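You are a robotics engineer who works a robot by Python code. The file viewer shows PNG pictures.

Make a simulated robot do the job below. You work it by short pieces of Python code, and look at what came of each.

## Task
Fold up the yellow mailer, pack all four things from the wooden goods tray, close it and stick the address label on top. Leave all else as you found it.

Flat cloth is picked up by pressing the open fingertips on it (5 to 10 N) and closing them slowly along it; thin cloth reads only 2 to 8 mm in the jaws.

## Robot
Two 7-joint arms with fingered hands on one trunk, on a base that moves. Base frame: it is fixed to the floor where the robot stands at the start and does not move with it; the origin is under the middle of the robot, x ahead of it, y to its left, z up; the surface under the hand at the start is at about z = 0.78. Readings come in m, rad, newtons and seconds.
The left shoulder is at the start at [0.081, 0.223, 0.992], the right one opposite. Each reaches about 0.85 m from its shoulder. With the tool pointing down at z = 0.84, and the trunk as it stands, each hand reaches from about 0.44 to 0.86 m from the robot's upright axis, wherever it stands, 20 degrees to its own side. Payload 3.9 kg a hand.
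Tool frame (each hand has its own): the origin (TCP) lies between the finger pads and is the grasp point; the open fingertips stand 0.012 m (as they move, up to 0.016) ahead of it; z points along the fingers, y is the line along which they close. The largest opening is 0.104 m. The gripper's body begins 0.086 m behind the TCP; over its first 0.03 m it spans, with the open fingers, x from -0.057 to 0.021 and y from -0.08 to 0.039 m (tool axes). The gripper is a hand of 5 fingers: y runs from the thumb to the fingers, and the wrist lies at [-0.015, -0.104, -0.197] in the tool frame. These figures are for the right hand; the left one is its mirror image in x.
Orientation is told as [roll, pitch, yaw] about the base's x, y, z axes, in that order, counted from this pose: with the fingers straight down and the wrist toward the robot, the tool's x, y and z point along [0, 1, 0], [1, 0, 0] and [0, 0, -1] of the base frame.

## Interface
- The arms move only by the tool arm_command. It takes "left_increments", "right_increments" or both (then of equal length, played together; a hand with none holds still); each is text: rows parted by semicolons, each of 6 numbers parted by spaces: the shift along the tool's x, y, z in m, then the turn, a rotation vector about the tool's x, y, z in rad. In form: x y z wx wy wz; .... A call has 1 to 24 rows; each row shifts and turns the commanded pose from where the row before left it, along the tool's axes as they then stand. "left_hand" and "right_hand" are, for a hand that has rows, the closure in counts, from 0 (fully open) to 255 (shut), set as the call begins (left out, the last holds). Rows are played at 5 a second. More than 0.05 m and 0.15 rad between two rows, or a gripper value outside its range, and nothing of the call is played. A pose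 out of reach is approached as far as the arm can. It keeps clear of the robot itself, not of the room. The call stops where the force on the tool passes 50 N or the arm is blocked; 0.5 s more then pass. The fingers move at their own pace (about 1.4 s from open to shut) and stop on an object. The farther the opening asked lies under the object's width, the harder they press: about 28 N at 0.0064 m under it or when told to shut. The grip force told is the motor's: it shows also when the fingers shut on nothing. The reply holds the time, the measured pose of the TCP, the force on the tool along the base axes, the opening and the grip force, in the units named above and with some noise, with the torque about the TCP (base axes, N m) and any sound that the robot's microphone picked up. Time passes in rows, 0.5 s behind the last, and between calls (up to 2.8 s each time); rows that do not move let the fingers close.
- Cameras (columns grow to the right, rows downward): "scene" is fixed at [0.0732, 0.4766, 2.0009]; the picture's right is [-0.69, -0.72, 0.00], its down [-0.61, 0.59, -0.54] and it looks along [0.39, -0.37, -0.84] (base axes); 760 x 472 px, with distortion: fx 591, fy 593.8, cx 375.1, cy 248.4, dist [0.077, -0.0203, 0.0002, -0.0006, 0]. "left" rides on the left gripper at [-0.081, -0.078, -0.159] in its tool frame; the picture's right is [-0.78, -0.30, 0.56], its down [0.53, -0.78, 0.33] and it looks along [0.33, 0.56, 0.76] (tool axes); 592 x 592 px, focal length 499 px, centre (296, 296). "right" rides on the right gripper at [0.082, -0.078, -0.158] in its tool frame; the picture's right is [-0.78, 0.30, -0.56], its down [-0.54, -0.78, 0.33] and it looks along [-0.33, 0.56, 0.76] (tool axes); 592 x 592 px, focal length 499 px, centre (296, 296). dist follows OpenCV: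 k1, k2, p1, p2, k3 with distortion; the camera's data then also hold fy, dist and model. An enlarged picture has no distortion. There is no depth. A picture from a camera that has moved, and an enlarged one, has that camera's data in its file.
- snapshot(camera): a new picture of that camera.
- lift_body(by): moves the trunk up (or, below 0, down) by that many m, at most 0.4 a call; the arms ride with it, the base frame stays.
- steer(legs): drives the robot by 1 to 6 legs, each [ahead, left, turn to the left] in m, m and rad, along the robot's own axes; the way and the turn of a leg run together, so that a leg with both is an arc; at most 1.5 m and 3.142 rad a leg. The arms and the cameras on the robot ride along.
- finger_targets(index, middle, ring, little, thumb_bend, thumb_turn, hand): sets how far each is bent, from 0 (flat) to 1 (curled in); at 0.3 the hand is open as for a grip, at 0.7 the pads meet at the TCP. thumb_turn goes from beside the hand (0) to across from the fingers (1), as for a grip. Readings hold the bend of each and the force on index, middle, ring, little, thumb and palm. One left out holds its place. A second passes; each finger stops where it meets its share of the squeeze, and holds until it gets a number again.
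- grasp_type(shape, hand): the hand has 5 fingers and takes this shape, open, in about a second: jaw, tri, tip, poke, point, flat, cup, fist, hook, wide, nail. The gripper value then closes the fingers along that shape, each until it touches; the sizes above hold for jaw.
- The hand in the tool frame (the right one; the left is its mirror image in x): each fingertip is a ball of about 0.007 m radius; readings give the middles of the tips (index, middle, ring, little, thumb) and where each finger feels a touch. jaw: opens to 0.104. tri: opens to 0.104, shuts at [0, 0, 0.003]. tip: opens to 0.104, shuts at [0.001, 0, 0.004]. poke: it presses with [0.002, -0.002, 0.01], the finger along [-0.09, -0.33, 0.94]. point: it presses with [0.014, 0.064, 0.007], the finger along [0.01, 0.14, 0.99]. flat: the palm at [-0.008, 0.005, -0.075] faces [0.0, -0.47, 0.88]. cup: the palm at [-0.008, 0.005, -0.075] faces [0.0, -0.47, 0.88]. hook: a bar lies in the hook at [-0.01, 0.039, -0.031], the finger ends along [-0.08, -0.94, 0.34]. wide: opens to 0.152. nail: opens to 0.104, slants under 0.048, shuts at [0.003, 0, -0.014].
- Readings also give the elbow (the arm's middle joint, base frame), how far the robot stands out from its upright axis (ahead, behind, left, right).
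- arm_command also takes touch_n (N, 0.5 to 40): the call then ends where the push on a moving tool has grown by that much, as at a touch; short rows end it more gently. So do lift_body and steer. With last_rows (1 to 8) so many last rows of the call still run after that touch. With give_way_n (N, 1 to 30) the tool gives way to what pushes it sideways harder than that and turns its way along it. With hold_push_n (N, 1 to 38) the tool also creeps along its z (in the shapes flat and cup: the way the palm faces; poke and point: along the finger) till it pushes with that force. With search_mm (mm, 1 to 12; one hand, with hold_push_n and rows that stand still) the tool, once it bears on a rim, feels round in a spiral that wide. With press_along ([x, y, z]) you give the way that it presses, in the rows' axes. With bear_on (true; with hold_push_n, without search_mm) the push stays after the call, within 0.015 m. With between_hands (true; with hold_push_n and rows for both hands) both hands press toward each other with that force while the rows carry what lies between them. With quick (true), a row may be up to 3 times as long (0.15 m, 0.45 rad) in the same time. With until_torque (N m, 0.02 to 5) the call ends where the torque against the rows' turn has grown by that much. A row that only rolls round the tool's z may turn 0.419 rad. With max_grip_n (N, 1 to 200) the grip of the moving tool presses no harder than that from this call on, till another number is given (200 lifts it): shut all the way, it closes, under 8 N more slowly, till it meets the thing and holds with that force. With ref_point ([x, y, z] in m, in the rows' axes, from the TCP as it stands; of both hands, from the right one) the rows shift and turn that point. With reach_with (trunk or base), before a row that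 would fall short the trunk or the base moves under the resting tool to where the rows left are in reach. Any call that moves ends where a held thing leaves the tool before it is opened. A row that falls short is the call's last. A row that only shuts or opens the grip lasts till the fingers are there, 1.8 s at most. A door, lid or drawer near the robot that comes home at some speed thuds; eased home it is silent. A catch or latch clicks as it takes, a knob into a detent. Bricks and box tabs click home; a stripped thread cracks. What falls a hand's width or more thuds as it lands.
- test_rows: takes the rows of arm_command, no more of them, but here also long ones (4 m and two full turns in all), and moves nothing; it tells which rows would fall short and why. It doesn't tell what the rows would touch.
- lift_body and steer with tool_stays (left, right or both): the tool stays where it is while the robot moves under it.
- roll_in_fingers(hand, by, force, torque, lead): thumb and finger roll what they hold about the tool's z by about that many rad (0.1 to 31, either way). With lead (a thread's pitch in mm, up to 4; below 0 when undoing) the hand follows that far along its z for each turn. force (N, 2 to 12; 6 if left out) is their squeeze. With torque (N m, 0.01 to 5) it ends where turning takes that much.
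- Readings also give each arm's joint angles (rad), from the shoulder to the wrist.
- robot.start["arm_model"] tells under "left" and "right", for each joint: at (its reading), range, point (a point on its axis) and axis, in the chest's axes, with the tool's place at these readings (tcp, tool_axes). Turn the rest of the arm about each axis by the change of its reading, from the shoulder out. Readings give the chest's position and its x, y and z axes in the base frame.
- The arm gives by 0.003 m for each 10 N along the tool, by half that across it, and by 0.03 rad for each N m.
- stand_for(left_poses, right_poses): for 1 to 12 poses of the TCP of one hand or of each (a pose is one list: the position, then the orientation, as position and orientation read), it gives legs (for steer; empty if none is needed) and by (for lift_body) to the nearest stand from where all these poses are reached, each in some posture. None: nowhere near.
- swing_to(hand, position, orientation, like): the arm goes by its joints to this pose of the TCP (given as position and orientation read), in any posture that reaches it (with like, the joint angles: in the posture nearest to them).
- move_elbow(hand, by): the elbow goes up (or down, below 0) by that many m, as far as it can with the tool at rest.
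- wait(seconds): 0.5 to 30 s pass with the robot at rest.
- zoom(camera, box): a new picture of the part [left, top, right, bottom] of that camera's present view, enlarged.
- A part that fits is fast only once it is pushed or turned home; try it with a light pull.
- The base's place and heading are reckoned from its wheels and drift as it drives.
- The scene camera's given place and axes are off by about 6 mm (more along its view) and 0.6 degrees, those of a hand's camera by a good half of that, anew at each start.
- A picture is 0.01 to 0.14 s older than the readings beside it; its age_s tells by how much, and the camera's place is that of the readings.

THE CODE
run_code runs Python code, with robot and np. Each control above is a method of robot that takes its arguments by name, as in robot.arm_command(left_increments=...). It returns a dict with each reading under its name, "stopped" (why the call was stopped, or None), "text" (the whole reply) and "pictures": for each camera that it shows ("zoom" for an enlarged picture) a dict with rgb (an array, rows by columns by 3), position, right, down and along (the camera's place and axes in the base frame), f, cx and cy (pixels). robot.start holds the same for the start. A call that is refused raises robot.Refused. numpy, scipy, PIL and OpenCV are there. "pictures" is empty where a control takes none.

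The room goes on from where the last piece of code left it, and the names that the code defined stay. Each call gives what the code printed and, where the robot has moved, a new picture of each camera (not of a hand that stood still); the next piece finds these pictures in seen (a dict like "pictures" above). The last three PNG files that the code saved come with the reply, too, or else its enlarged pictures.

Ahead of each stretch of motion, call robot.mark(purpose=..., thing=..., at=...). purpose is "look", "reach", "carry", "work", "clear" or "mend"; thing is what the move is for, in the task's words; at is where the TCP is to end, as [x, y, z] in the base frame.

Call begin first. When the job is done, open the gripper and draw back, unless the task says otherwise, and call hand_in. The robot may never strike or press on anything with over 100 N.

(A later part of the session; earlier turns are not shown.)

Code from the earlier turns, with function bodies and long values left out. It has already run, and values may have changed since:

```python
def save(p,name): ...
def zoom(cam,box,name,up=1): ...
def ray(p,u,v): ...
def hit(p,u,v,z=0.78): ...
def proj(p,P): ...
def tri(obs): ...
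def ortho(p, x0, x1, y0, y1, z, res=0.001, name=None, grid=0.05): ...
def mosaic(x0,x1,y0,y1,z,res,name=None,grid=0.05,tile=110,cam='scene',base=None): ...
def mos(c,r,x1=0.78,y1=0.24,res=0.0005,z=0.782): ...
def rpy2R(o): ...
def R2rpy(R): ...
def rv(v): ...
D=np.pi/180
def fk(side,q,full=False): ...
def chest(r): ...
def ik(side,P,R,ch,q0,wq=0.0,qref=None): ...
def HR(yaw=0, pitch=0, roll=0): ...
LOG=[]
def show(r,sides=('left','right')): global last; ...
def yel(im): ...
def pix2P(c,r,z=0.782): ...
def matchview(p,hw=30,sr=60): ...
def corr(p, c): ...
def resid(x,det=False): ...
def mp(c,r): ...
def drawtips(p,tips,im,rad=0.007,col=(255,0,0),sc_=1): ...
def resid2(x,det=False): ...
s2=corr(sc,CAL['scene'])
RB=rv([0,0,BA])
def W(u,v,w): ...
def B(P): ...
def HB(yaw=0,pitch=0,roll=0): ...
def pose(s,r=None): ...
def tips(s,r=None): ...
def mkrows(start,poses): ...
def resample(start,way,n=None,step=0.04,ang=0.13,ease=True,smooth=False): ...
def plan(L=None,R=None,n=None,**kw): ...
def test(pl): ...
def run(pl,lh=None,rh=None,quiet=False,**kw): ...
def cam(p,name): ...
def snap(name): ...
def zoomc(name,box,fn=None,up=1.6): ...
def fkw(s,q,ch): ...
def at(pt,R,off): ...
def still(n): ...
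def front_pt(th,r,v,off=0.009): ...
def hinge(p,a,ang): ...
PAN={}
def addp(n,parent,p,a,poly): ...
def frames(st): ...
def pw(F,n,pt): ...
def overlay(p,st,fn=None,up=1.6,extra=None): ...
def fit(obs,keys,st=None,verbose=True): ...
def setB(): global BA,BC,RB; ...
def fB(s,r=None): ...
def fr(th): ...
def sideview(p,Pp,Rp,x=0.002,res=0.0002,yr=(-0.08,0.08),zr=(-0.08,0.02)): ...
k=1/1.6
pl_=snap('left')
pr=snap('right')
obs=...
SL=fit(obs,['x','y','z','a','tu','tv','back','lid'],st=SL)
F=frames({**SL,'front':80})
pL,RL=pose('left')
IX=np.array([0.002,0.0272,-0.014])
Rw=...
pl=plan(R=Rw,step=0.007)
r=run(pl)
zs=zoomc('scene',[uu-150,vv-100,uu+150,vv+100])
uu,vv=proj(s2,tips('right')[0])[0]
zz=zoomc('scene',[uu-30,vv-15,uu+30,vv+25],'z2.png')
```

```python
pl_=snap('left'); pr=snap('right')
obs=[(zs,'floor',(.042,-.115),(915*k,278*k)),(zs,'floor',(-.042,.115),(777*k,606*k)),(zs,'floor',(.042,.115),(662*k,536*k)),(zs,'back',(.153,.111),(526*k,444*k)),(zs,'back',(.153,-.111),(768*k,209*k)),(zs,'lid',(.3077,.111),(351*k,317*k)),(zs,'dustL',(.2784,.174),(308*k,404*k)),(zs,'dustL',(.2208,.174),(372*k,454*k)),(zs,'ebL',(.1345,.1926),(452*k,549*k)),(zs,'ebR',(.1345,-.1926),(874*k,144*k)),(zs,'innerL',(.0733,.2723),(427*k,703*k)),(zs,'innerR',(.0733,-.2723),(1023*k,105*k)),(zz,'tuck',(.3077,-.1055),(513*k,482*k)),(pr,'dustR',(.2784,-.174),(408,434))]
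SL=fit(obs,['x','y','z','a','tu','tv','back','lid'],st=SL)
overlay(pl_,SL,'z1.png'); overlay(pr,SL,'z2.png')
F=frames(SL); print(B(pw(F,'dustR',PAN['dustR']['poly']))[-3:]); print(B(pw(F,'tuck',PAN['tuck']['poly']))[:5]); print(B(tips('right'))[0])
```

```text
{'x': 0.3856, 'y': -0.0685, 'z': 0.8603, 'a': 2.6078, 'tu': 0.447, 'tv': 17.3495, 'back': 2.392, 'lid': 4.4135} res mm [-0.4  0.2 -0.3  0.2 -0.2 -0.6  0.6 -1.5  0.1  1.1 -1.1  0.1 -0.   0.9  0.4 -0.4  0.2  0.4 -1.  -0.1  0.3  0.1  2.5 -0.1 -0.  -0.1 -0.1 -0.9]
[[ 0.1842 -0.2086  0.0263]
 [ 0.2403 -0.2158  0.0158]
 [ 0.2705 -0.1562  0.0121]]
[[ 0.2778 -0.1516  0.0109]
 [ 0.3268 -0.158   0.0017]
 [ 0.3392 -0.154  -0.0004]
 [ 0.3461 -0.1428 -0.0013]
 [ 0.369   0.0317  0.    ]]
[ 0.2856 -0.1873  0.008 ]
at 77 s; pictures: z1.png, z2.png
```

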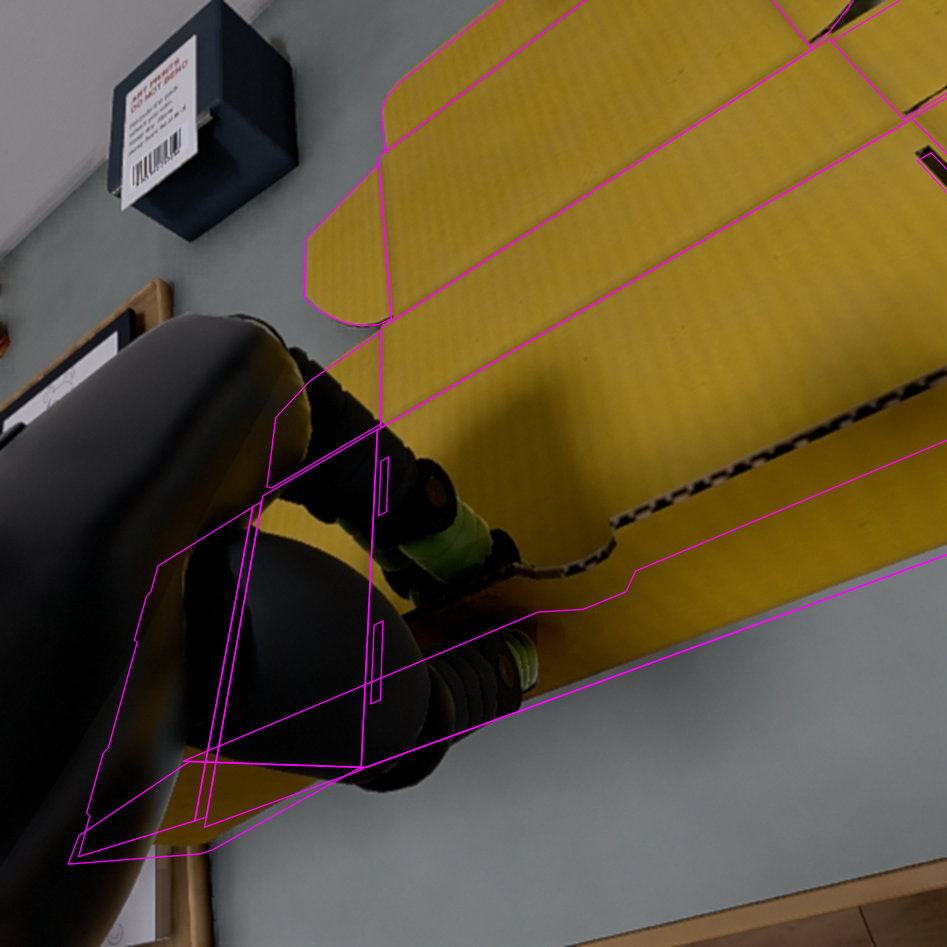

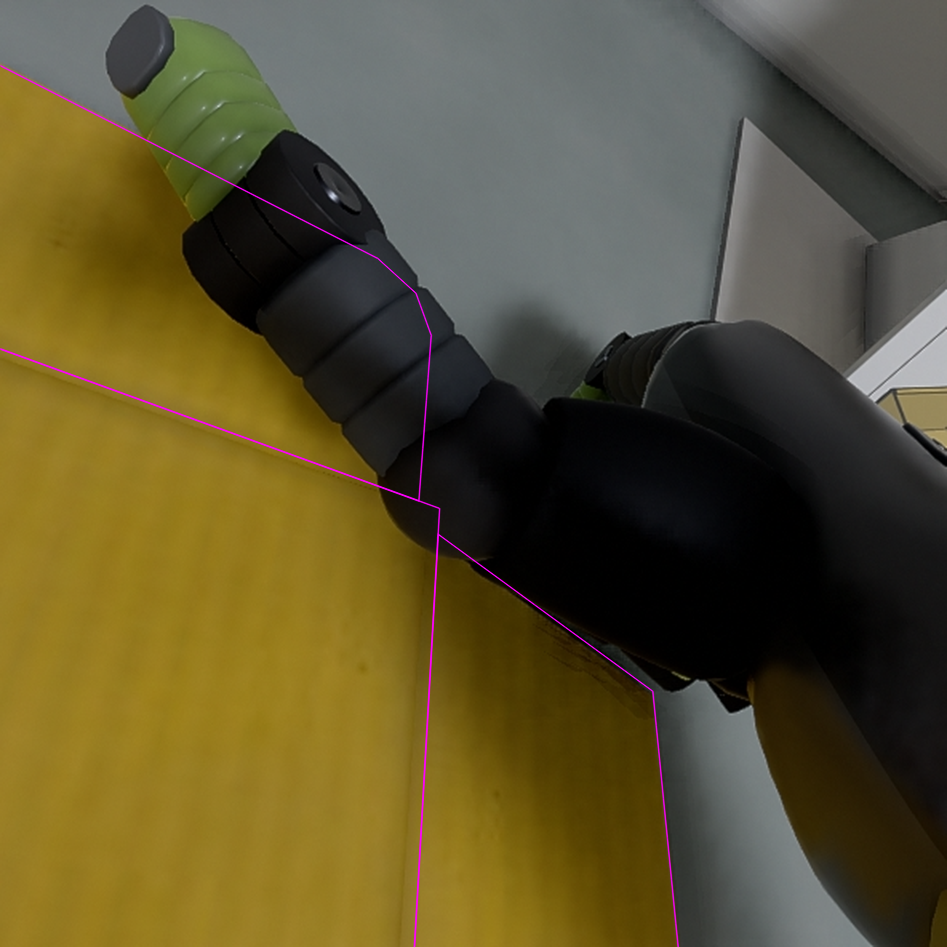

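```python
pL,RL=pose('left'); Rg=pose('right')[1]
robot.mark(purpose="reach",thing="lid panel of the yellow mailer (finger under its flap)",at=list(at((0.249,-0.183,0.009),Rg,IX)[0]))
Rw=[at((0.278,-0.186,0.0092),Rg,IX),at((0.2485,-0.183,0.0092),Rg,IX)]
Lw=[(pL+RB@[0.004,0,0.016],HB(0,-4)),(pL+RB@[0.005,0,0.017],HB(0,-4))]
r=run(plan(L=Lw,R=Rw,step=0.007)); print(B(tips('right'))[0],r.get('right_touch'),r['right_fingertips'][0])
uu,vv=proj(s2,W(0.15,0,0))[0]; zs=zoomc('scene',[uu-150,vv-100,uu+150,vv+100]); overlay(zs,SL,'z1.png')
uu,vv=proj(s2,tips('right')[0])[0]; zz=zoomc('scene',[uu-30,vv-15,uu+30,vv+25],'z2.png')
```

```text
>> left joints allow a turn about the tool's z of : [4.014, -2.269]
  >> right joints allow a turn about the tool's z of : [0.524, -1.222]
left t=79.1 P [ 0.3222 -0.0362  0.957 ] rpy [-0.3  3.8  9.9] F [-2.9, 0.8, 0.3] w 0.0004 ff [3.8, 3.1, 0.0, 0.0, 8.7, 0.0]
right t=79.1 P [ 0.6376 -0.1928  0.7758] rpy [  0.    3.2 -11.8] F [1.1, -0.1, 0.5] w 0.1131 ff [2.5, 0.6, 0.1, 0.1, 0.1, 0.1]
   left B [-0.0623  0.0341  0.178 ] err mm [-1.2  0.7  0.8] deg 0.4 q [ 1.9   0.47 -1.41  2.11  1.25 -1.74  1.61] elbow [0.1943, 0.2607, 1.1197]
   right B [ 0.2211 -0.1749 -0.0032] err mm [-0.6 -0.5  0.1] deg 0.0 q [ 1.64  0.29 -1.7   0.9   1.06 -1.09  1.15] elbow [0.3112, -0.3806, 1.0315]
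[ 0.2481 -0.1852  0.0092] [[0.003, 0.0247, -0.0144], [-0.0102, -0.0021, -0.0266], None, None, None] [0.0004, 0.0282, -0.014]
at 79 s; pictures: scene, right, left, z1.png, z2.png
```

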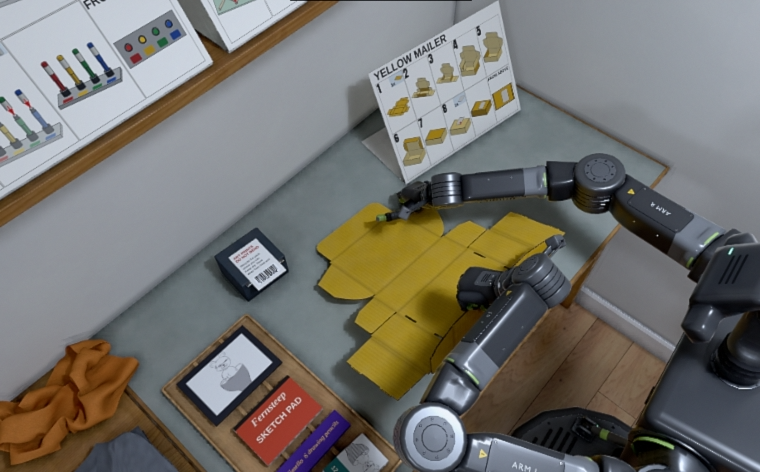

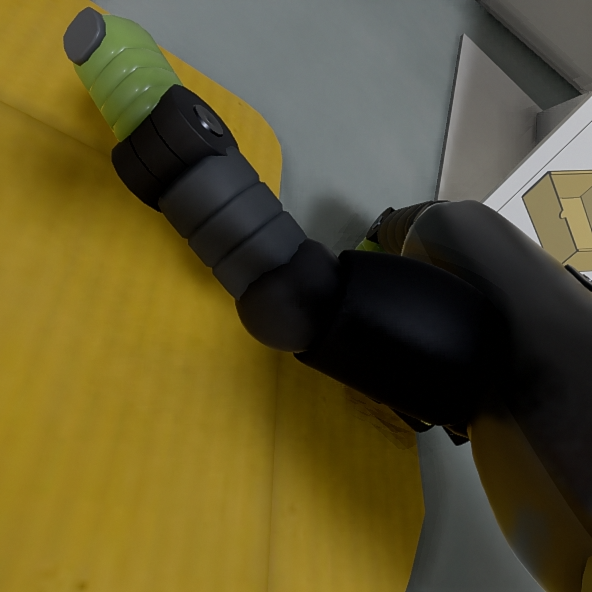

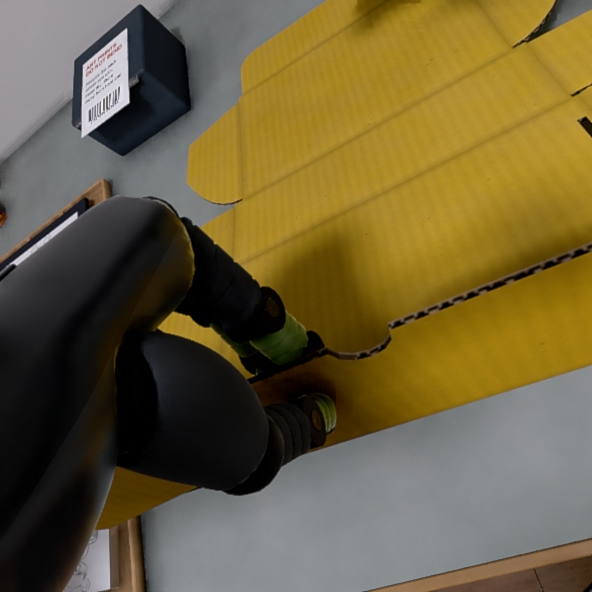

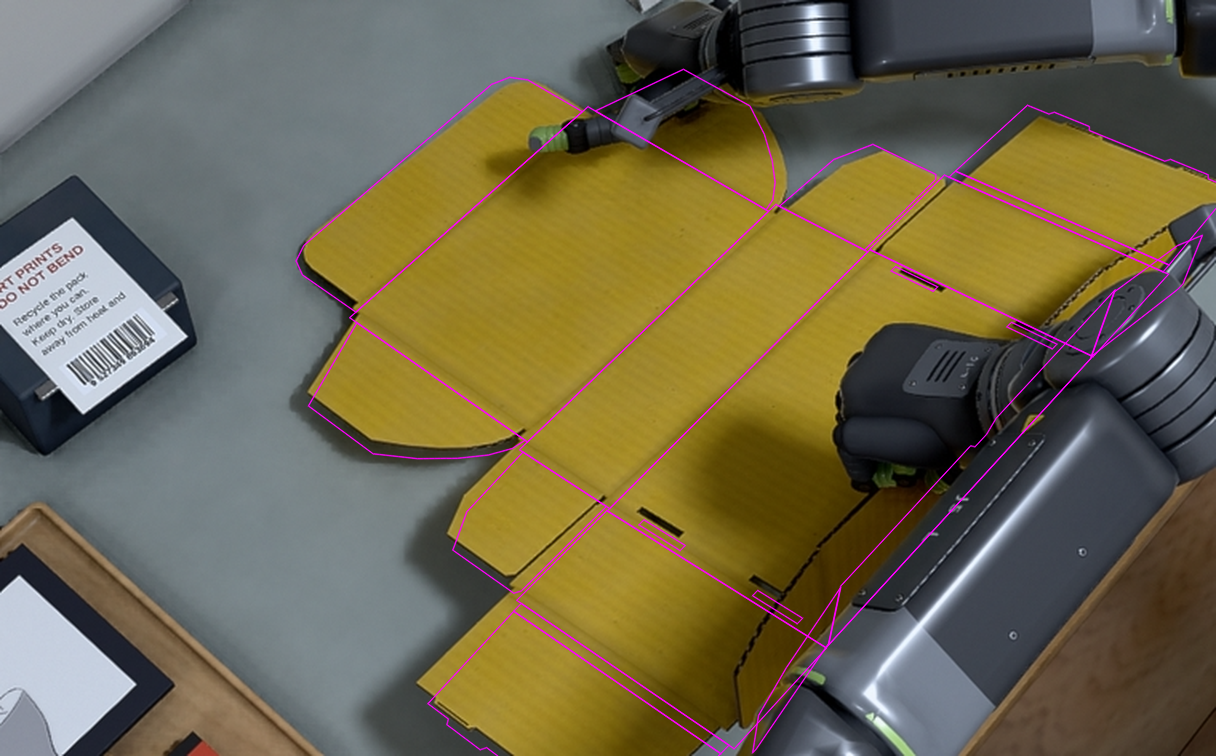

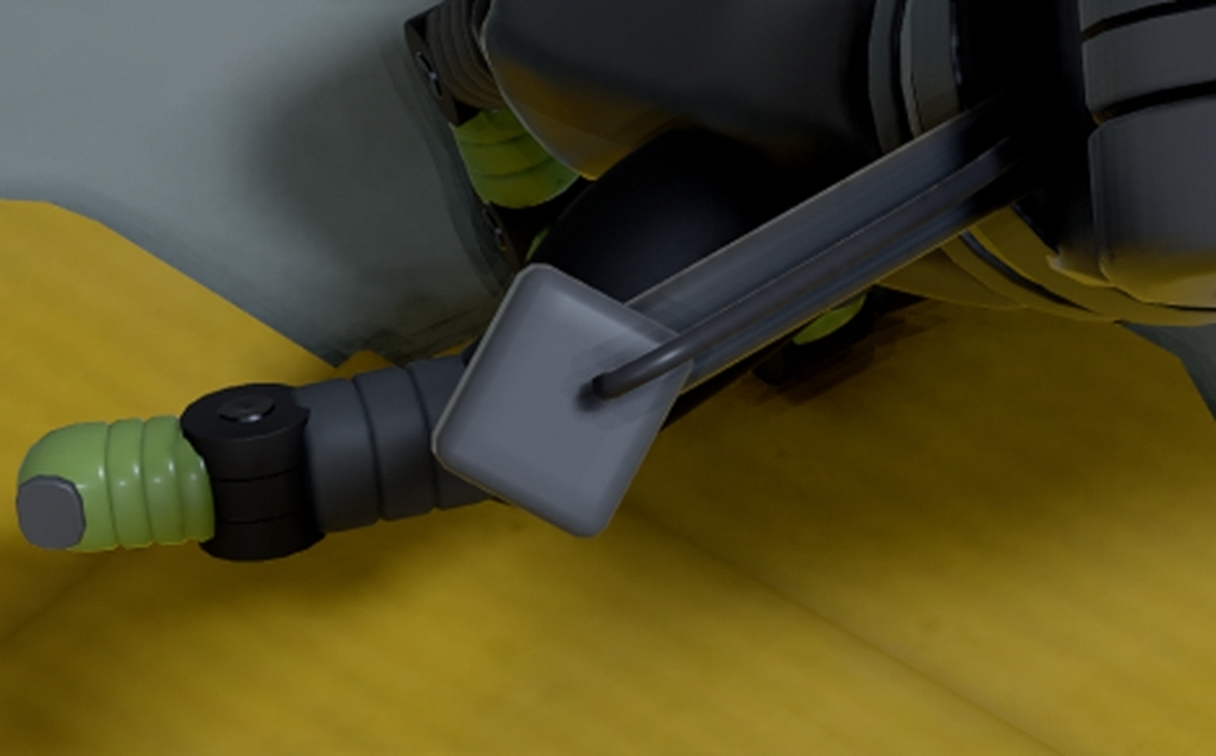

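```python
Rg=pose('right')[1]
robot.mark(purpose="mend",thing="lid panel of the yellow mailer (take its flap with hooked fingers)",at=list(at((0.288,-0.178,0.04),HB(-24,3),IX)[0]))
Rw=[at((0.268,-0.187,0.0105),Rg,IX),at((0.284,-0.184,0.018),HB(-23,0),IX),at((0.288,-0.178,0.04),HB(-24,3),IX)]
r=run(plan(R=Rw,step=0.014,smooth=True))
r=show(robot.grasp_type(shape='hook',hand='right'),['right']); print(r['right_fingertips'],r['right_bend']); print(B(tips('right')))
uu,vv=proj(s2,W(0.15,0,0))[0]; zs=zoomc('scene',[uu-150,vv-100,uu+150,vv+100]); overlay(zs,SL,'z1.png')
pl_=snap('left'); pr=snap('right'); overlay(pr,SL,'z2.png')
```

```text
>> right joints allow a turn about the tool's z of : [0.349, -0.873]
right t=80.8 P [ 0.6779 -0.1802  0.8014] rpy [  0.   -3.  -14.3] F [0.5, -0.1, -0.4] w 0.1132 ff [0.0, 0.0, 0.1, 0.0, 0.1, 0.0]
   right B [ 0.263  -0.1695  0.0224] err mm [ 0.  -0.4 -2.2] deg 0.3 q [ 1.65  0.16 -1.7   0.67  1.   -1.05  1.13] elbow [0.3125, -0.336, 1.0345]
right t=82.4 P [ 0.6778 -0.18    0.8014] rpy [  0.   -3.  -14.3] F [-0.1, 0.0, 0.7] w 0.0398 ff [0.1, 0.0, 0.0, 0.1, 0.0, 0.0]
[[0.0084, 0.0344, -0.0156], [-0.0095, 0.0403, -0.0075], [-0.0278, 0.0321, -0.0157], [-0.0477, 0.026, -0.0287], [0.0506, 0.049, -0.0428]] [0.58, 0.49, 0.57, 0.63, 0.77, 0.14]
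[[ 0.2969 -0.1754  0.0398]
 [ 0.2953 -0.1943  0.032 ]
 [ 0.2799 -0.2074  0.0398]
 [ 0.2655 -0.2228  0.0524]
 [ 0.3263 -0.1424  0.0677]]
at 82 s; pictures: scene, right, z1.png, z2.png
```

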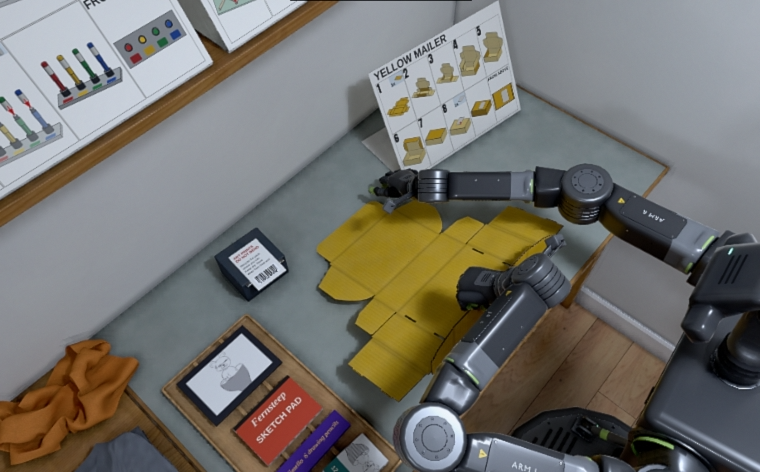

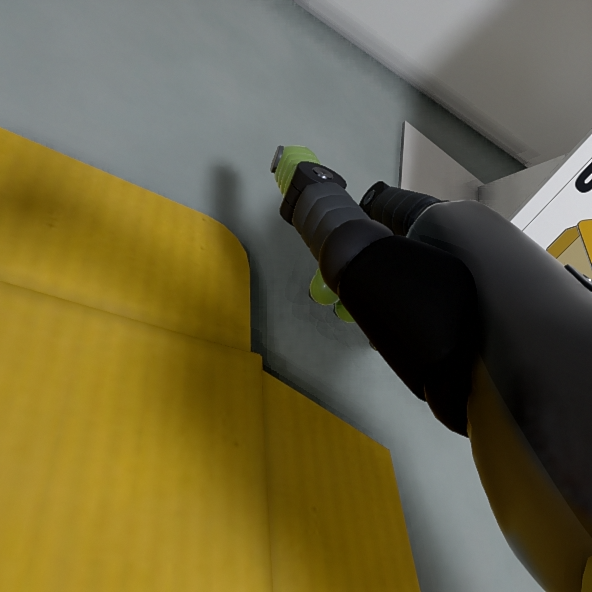

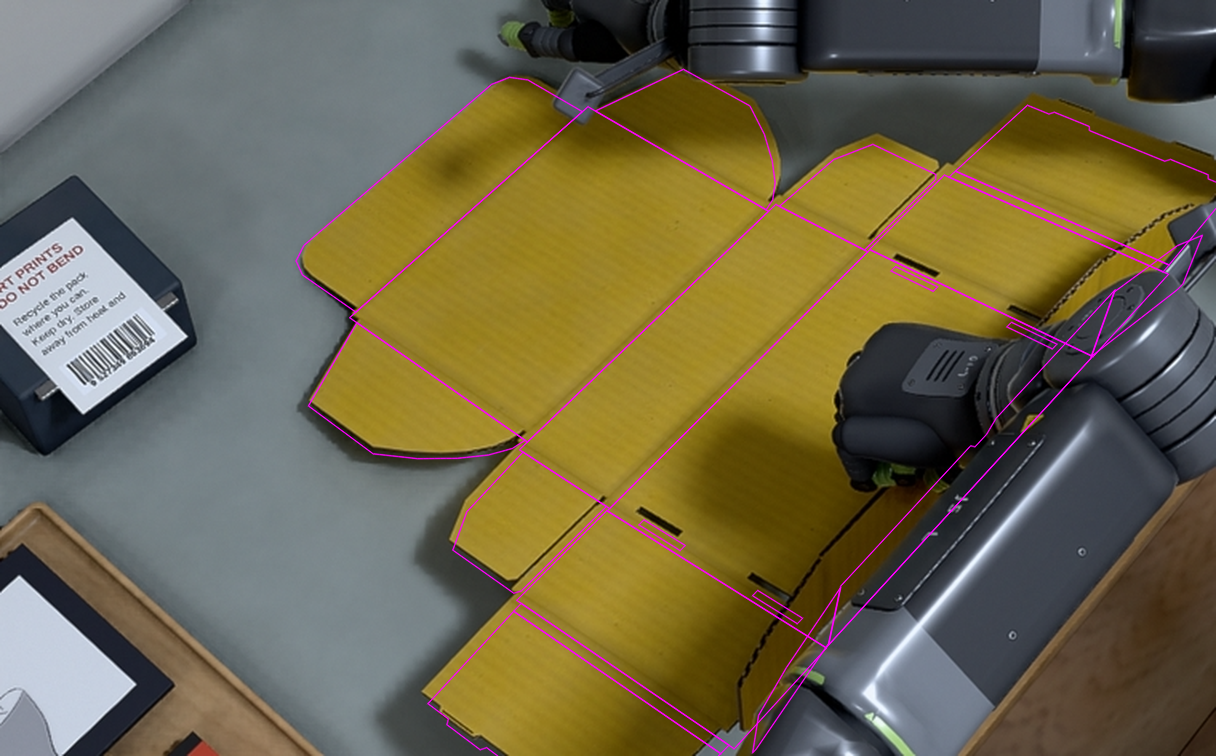

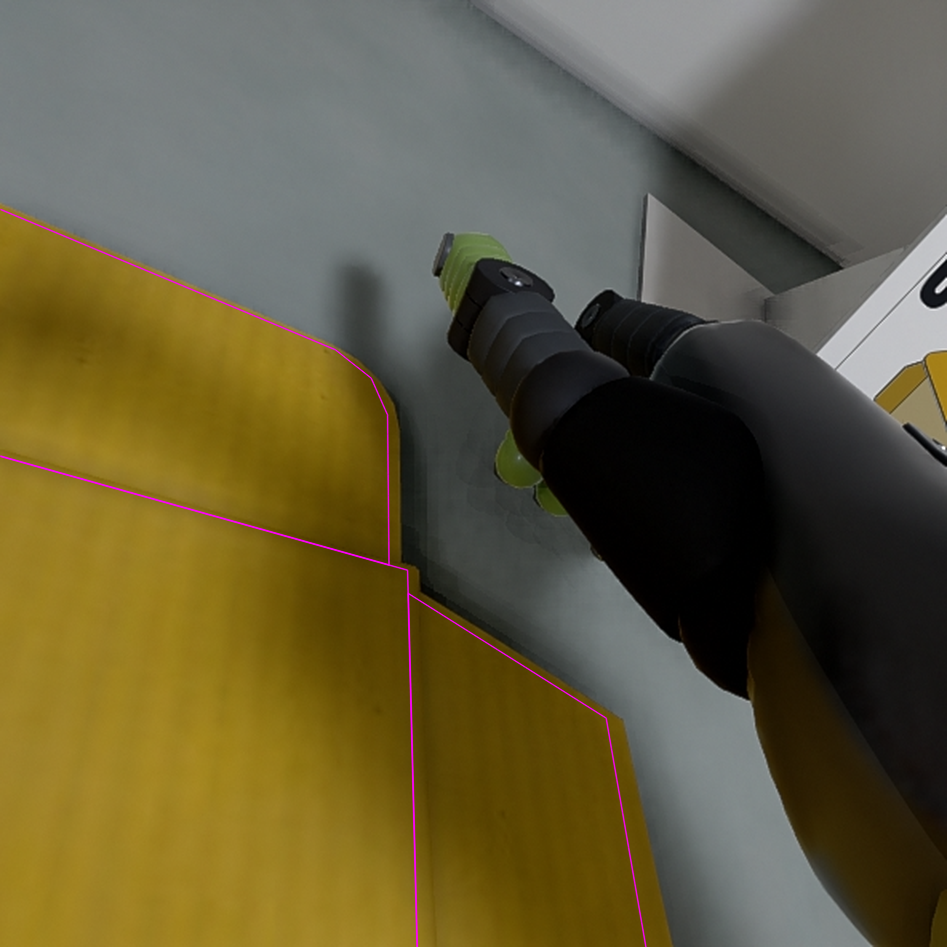

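```python
r=show(robot.finger_targets(hand='right',index=0.0,ring=1.0,little=1.0,thumb_bend=0.45,thumb_turn=0.0),['right']); print(r['right_fingertips'],r['right_bend']); print(B(tips('right')))
obs=[(zs,'floor',(.042,-.115),(916*k,266*k)),(zs,'floor',(-.042,.115),(771*k,587*k)),(zs,'floor',(.042,.115),(660*k,522*k)),(zs,'back',(.153,.111),(525*k,432*k)),(zs,'back',(.153,-.111),(771*k,202*k)),(zs,'dustL',(.2784,.174),(311*k,400*k)),(zs,'dustL',(.2208,.174),(373*k,446*k)),(zs,'ebL',(.1345,.1926),(450*k,538*k)),(zs,'ebR',(.1345,-.1926),(877*k,134*k)),(zs,'innerL',(.0733,.2723),(423*k,690*k)),(zs,'innerR',(.0733,-.2723),(1033*k,95*k)),(zs,'dustR',(.2784,-.174),(684*k,69*k)),(pr,'dustR',(.2784,-.174),(390,450)),(pr,'lid',(.3077,-.111),(262,355))]
SL=fit(obs,['x','y','z','a','tu','tv','back','lid'],st=SL)
overlay(pl_,SL,'z1.png'); overlay(snap('right'),SL,'z2.png')
F=frames(SL); print(B(pw(F,'dustR',PAN['dustR']['poly']))[-3:]); print(B(pw(F,'tuck',PAN['tuck']['poly']))[:5])
```

```text
right t=83.8 P [ 0.6778 -0.1799  0.8013] rpy [  0.   -3.  -14.3] F [0.4, -1.3, 0.1] w 0.0458 ff [0.1, 0.1, 0.0, 0.1, 0.0, 0.0]
[[0.0081, 0.0414, -0.0133], [-0.0108, 0.0367, -0.0103], [-0.0292, 0.0182, -0.0201], [-0.0483, 0.0111, -0.0326], [0.0583, 0.0406, -0.0458]] [0.48, 0.53, 0.71, 0.74, 0.86, 0.12]
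[[ 0.3033 -0.1785  0.0378]
 [ 0.2914 -0.1939  0.0345]
 [ 0.2665 -0.2028  0.0433]
 [ 0.2516 -0.217   0.0554]
 [ 0.3217 -0.1317  0.0702]]
{'x': 0.3882, 'y': -0.0685, 'z': 0.8761, 'a': 2.2692, 'tu': 0.5277, 'tv': 21.2234, 'back': 5.214, 'lid': 2.9424} res mm [-0.  -0.3  0.8 -0.  -0.4 -0.3  0.7 -0.3 -0.4 -0.2 -1.5 -0.1 -0.5 -0.3  0.1  0.6 -0.9  0.6  0.1  0.6 -1.2 -0.2  1.8 -2.5 -1.1  0.8 -0.3  1.6]
[[ 0.1829 -0.2098  0.0325]
 [ 0.2385 -0.2173  0.0195]
 [ 0.2689 -0.1578  0.015 ]]
[[ 0.2761 -0.1532  0.0135]
 [ 0.3246 -0.1598  0.0021]
 [ 0.337  -0.1559 -0.0005]
 [ 0.3439 -0.1448 -0.0017]
 [ 0.3679  0.0296 -0.0001]]
at 84 s; pictures: scene, right, z1.png, z2.png
```

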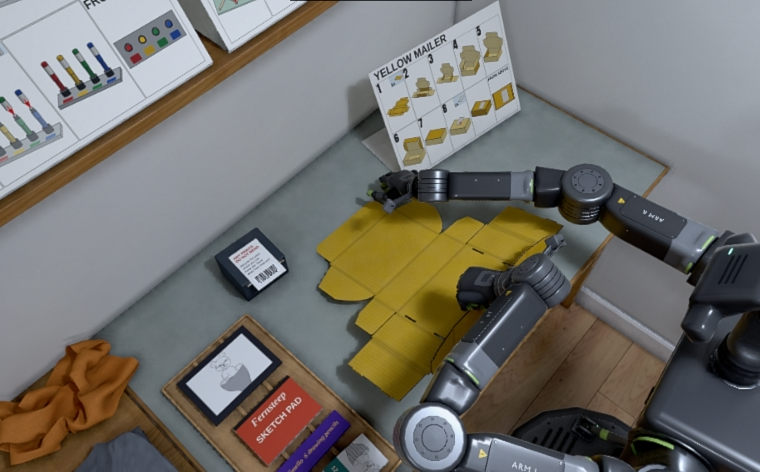

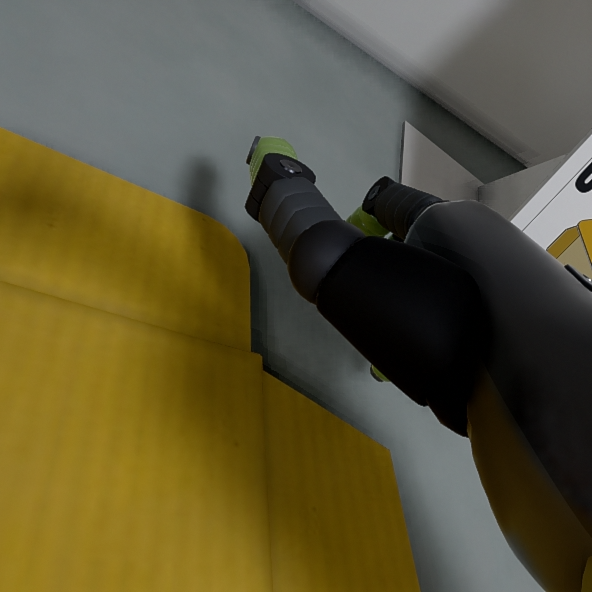

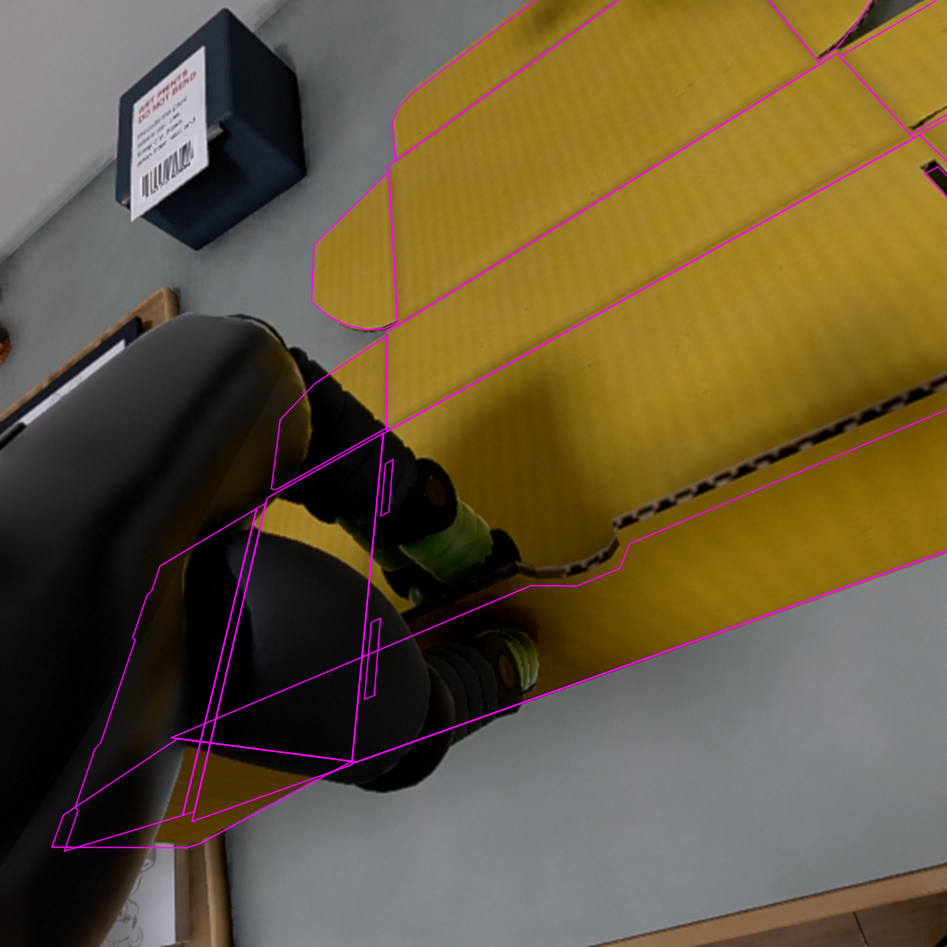

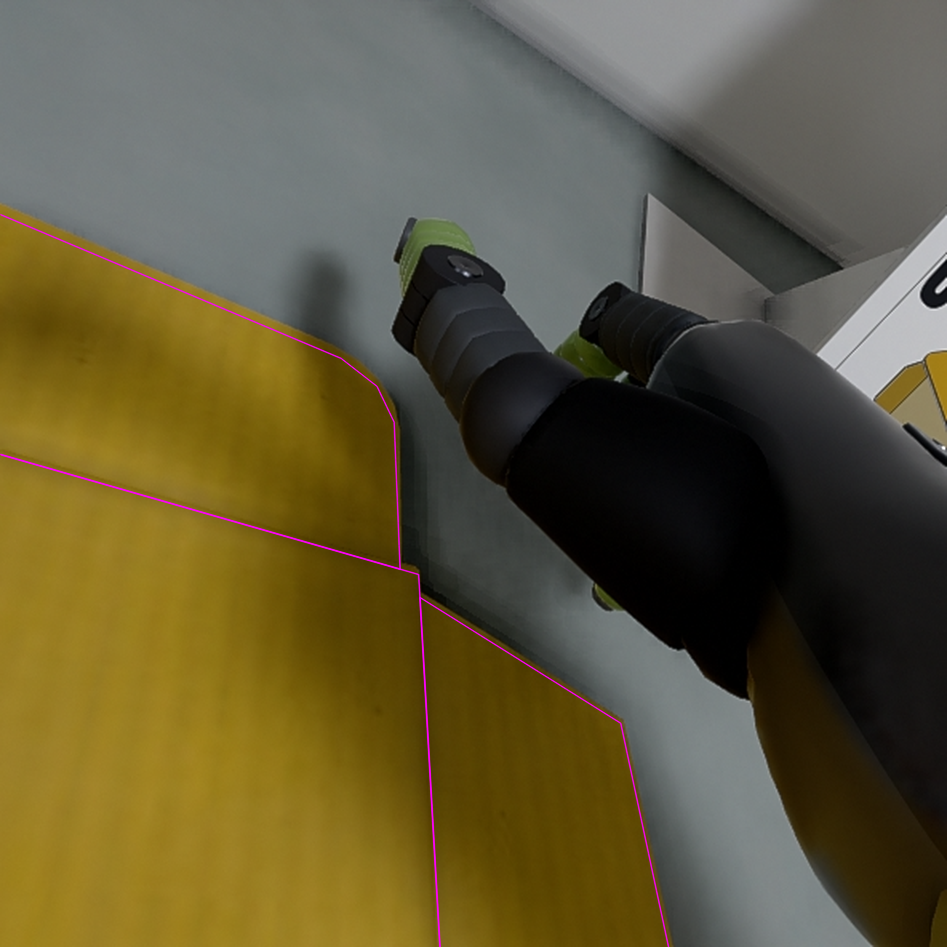

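```python
r=show(robot.wait(seconds=2.5),['right']); print(r['right_fingertips'],r['right_bend']); print(B(tips('right')))
```

```text
right t=86.3 P [ 0.6778 -0.18    0.8013] rpy [  0.   -3.  -14.3] F [-0.9, -0.8, -1.0] w 0.089 ff [0.0, 0.1, 0.0, 0.0, 0.1, 0.1]
[[0.0096, 0.0628, -0.014], [-0.0108, 0.0367, -0.0103], [-0.0251, -0.0018, -0.0401], [-0.0427, -0.0027, -0.0493], [0.0891, 0.0117, -0.0549]] [0.31, 0.53, 0.86, 0.86, 0.41, 0.09]
[[ 0.3233 -0.186   0.0396]
 [ 0.2914 -0.194   0.0345]
 [ 0.249  -0.1905  0.0622]
 [ 0.2405 -0.206   0.0714]
 [ 0.3076 -0.0917  0.0777]]
at 86 s; pictures: scene, right
```

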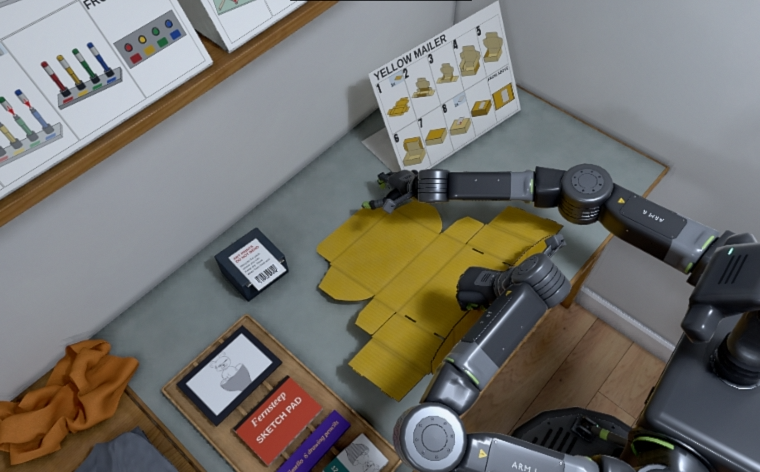

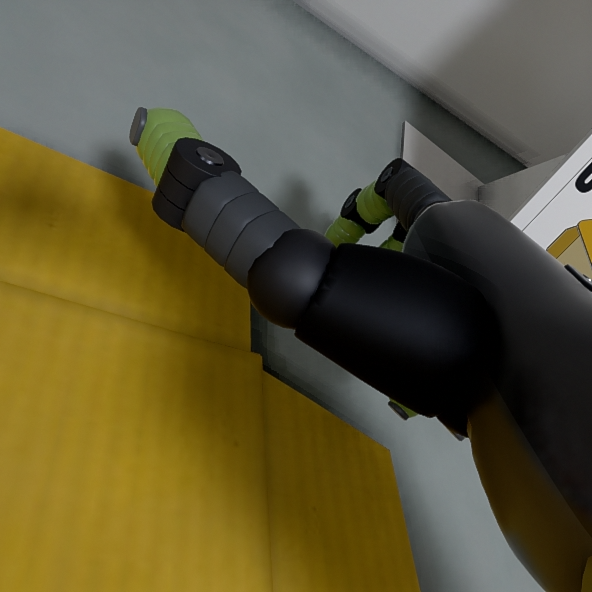

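```python
MD=np.array([-0.0108,0.0367,-0.0103]); Rg=HB(-17,-2)
robot.mark(purpose="reach",thing="lid panel of the yellow mailer (finger under its flap)",at=list(at((0.243,-0.193,0.0097),Rg,MD)[0]))
Rw=[at((0.282,-0.197,0.02),HB(-20,0),MD),at((0.272,-0.197,0.0105),Rg,MD),at((0.262,-0.196,0.0097),Rg,MD),at((0.243,-0.193,0.0097),Rg,MD)]
r=run(plan(R=Rw,step=0.006,smooth=True)); print(r['right_fingertips'],r.get('right_touch')); print(B(tips('right'))[1],fB('left'))
uu,vv=proj(s2,W(0.15,0,0))[0]; zs=zoomc('scene',[uu-150,vv-100,uu+150,vv+100]); overlay(zs,SL,'z1.png')
uu,vv=proj(s2,tips('right')[1])[0]; zz=zoomc('scene',[uu-30,vv-15,uu+30,vv+25],'z2.png')
```

```text
>> right joints allow a turn about the tool's z of : [0.873, -1.222]
right t=90.0 P [ 0.627  -0.191   0.7805] rpy [ 0.1  1.9 -6.9] F [0.3, 0.3, -0.2] w 0.1229 ff [0.1, 0.9, 0.1, 0.0, 0.0, 0.1]
   right B [ 0.211  -0.1713  0.0015] err mm [0.1 0.6 0.8] deg 0.1 q [ 1.65  0.36 -1.7   1.03  1.03 -1.08  1.14] elbow [0.3068, -0.4002, 1.0377]
[[0.0092, 0.0725, -0.0138], [-0.0108, 0.0367, -0.0103], [-0.0248, -0.01, -0.0627], [-0.0377, -0.0095, -0.0662], [0.1021, -0.0092, -0.0751]] [None, [-0.01, 0.0429, -0.0202], None, None, None]
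[ 0.2433 -0.1924  0.0105] [-0.5  0.9 -0.6]
at 90 s; pictures: scene, right, z1.png, z2.png
```

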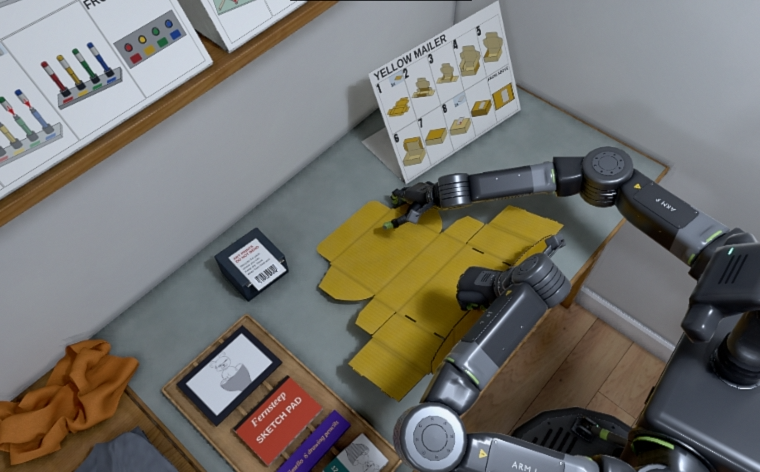

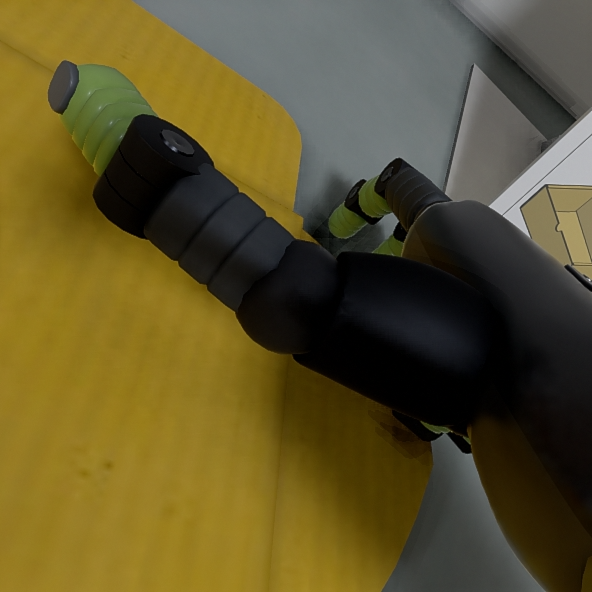

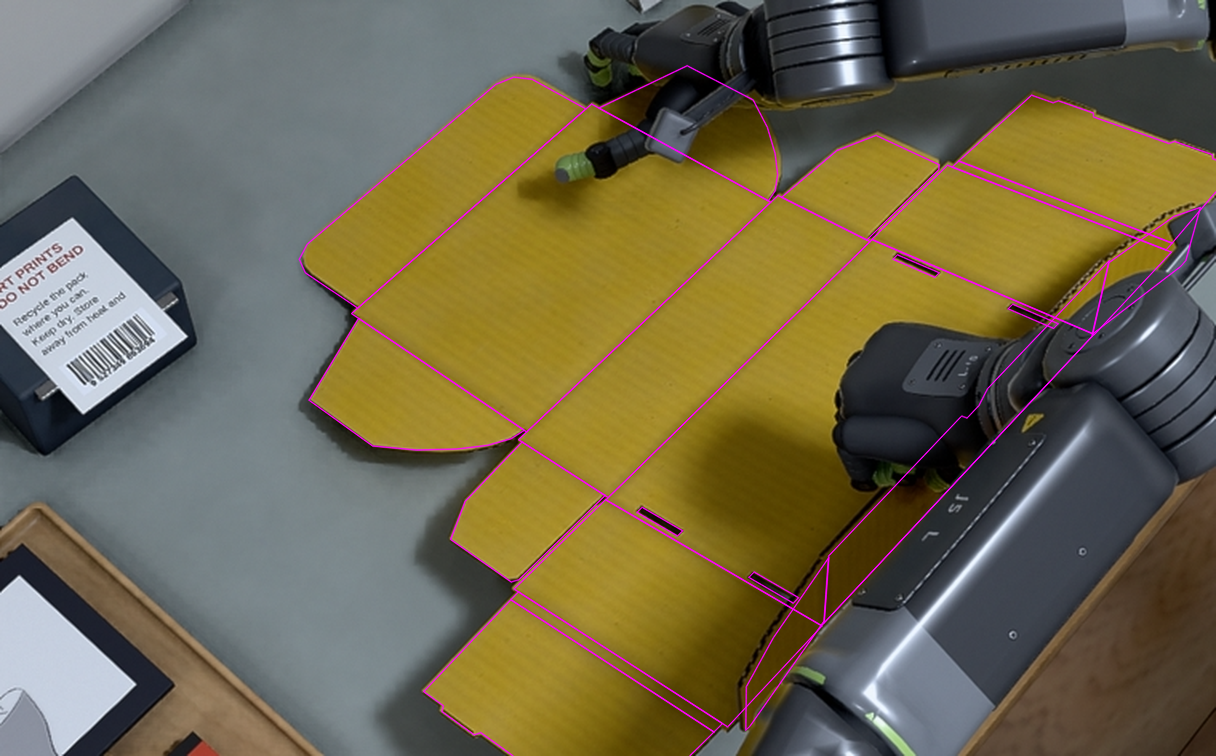

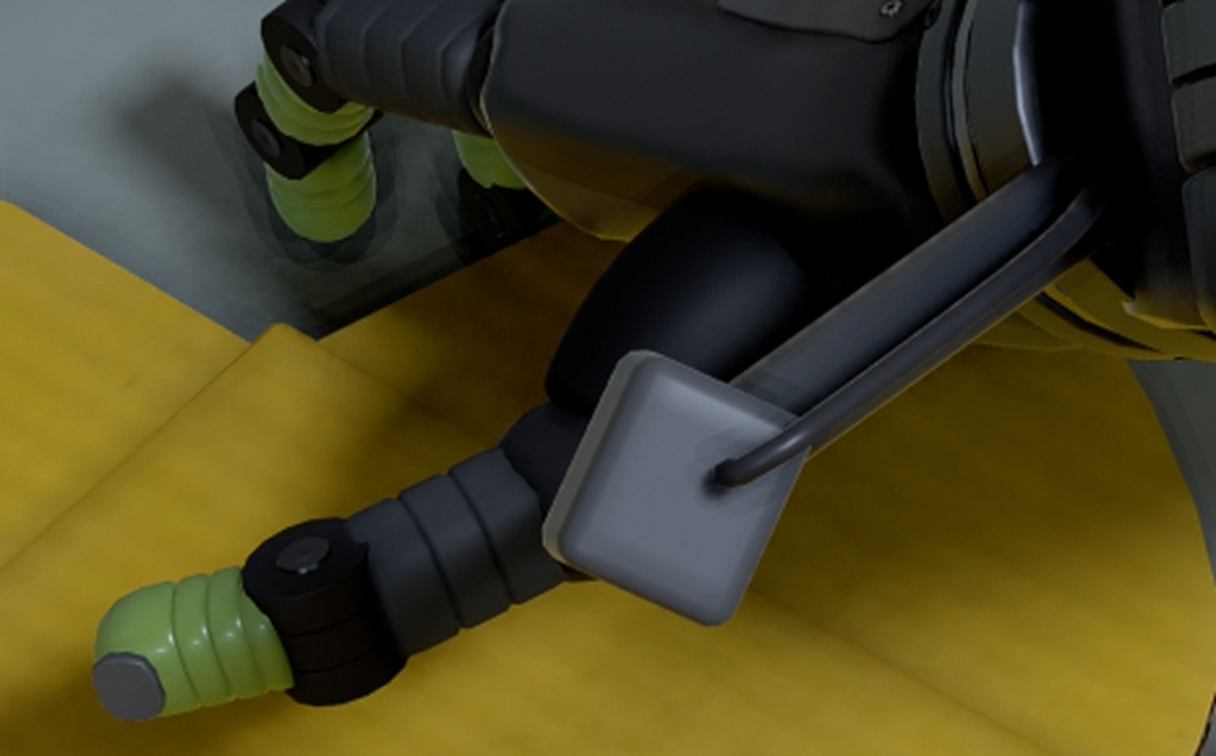

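```python
pL,RL=pose('left'); hook=tips('right')[1]+RB@[0.006,-0.002,0.01]
Ra=rv([0,0,SL['a']*D]); rel=Ra.T@(pL-hook); r0=np.hypot(rel[0],rel[2]); a0=np.arctan2(rel[2],-rel[0]); print(rel,r0,a0/D)
zf=0.779+0.053-hook[2]; r1=np.hypot(0.377,zf); a1=np.arcsin(zf/r1)
way=[]
for t in np.linspace(0,1,6)[1:]:
    a_=a0+(a1-a0)*t; r_=r0+(r1-r0)*t
    way.append((hook+Ra@[-r_*np.cos(a_),rel[1],r_*np.sin(a_)],HB(-1*t,-4+16*t)))
robot.mark(purpose="carry",thing="yellow mailer (set it flat again)",at=list(way[-1][0]))
pl=plan(L=way,step=0.018); test(pl)
r=run(pl); print(r['right_finger forces'],r.get('right_touch'),fB('left'))
uu,vv=proj(s2,W(0.15,0,0))[0]; zs=zoomc('scene',[uu-150,vv-100,uu+150,vv+100],'z1.png')
```

```text
[-0.3391  0.1843  0.1577] 0.3739435075450863 24.939113799682428
every row is in reach
left fingertips at the last pose, as now bent (base frame): [[0.288, -0.046, 0.827], [0.288, -0.028, 0.829], [0.263, -0.016, 0.895], [0.258, -0.005, 0.899], [0.275, -0.039, 0.826]]
  >> left joints allow a turn about the tool's z of : [1.396, -0.873]
left t=93.2 P [ 0.2828 -0.0383  0.8325] rpy [  0.2 -11.7   9.2] F [0.8, -0.8, 2.2] w 0.0004 ff [4.7, 2.9, 0.0, 0.1, 7.5, 0.0]
   left B [-0.1015  0.0389  0.0535] err mm [-1.9 -0.4  0.5] deg 0.4 q [ 1.7   0.4  -1.79  2.41  0.61 -1.82  1.99] elbow [0.2085, 0.2451, 1.0468]
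[0.1, 0.4, 0.0, 0.0, 0.0, 0.1] [None, [-0.0093, 0.037, -0.0178], None, None, None] [ 0.6 -0.9  2.2]
at 93 s; pictures: scene, right, left, z1.png
```

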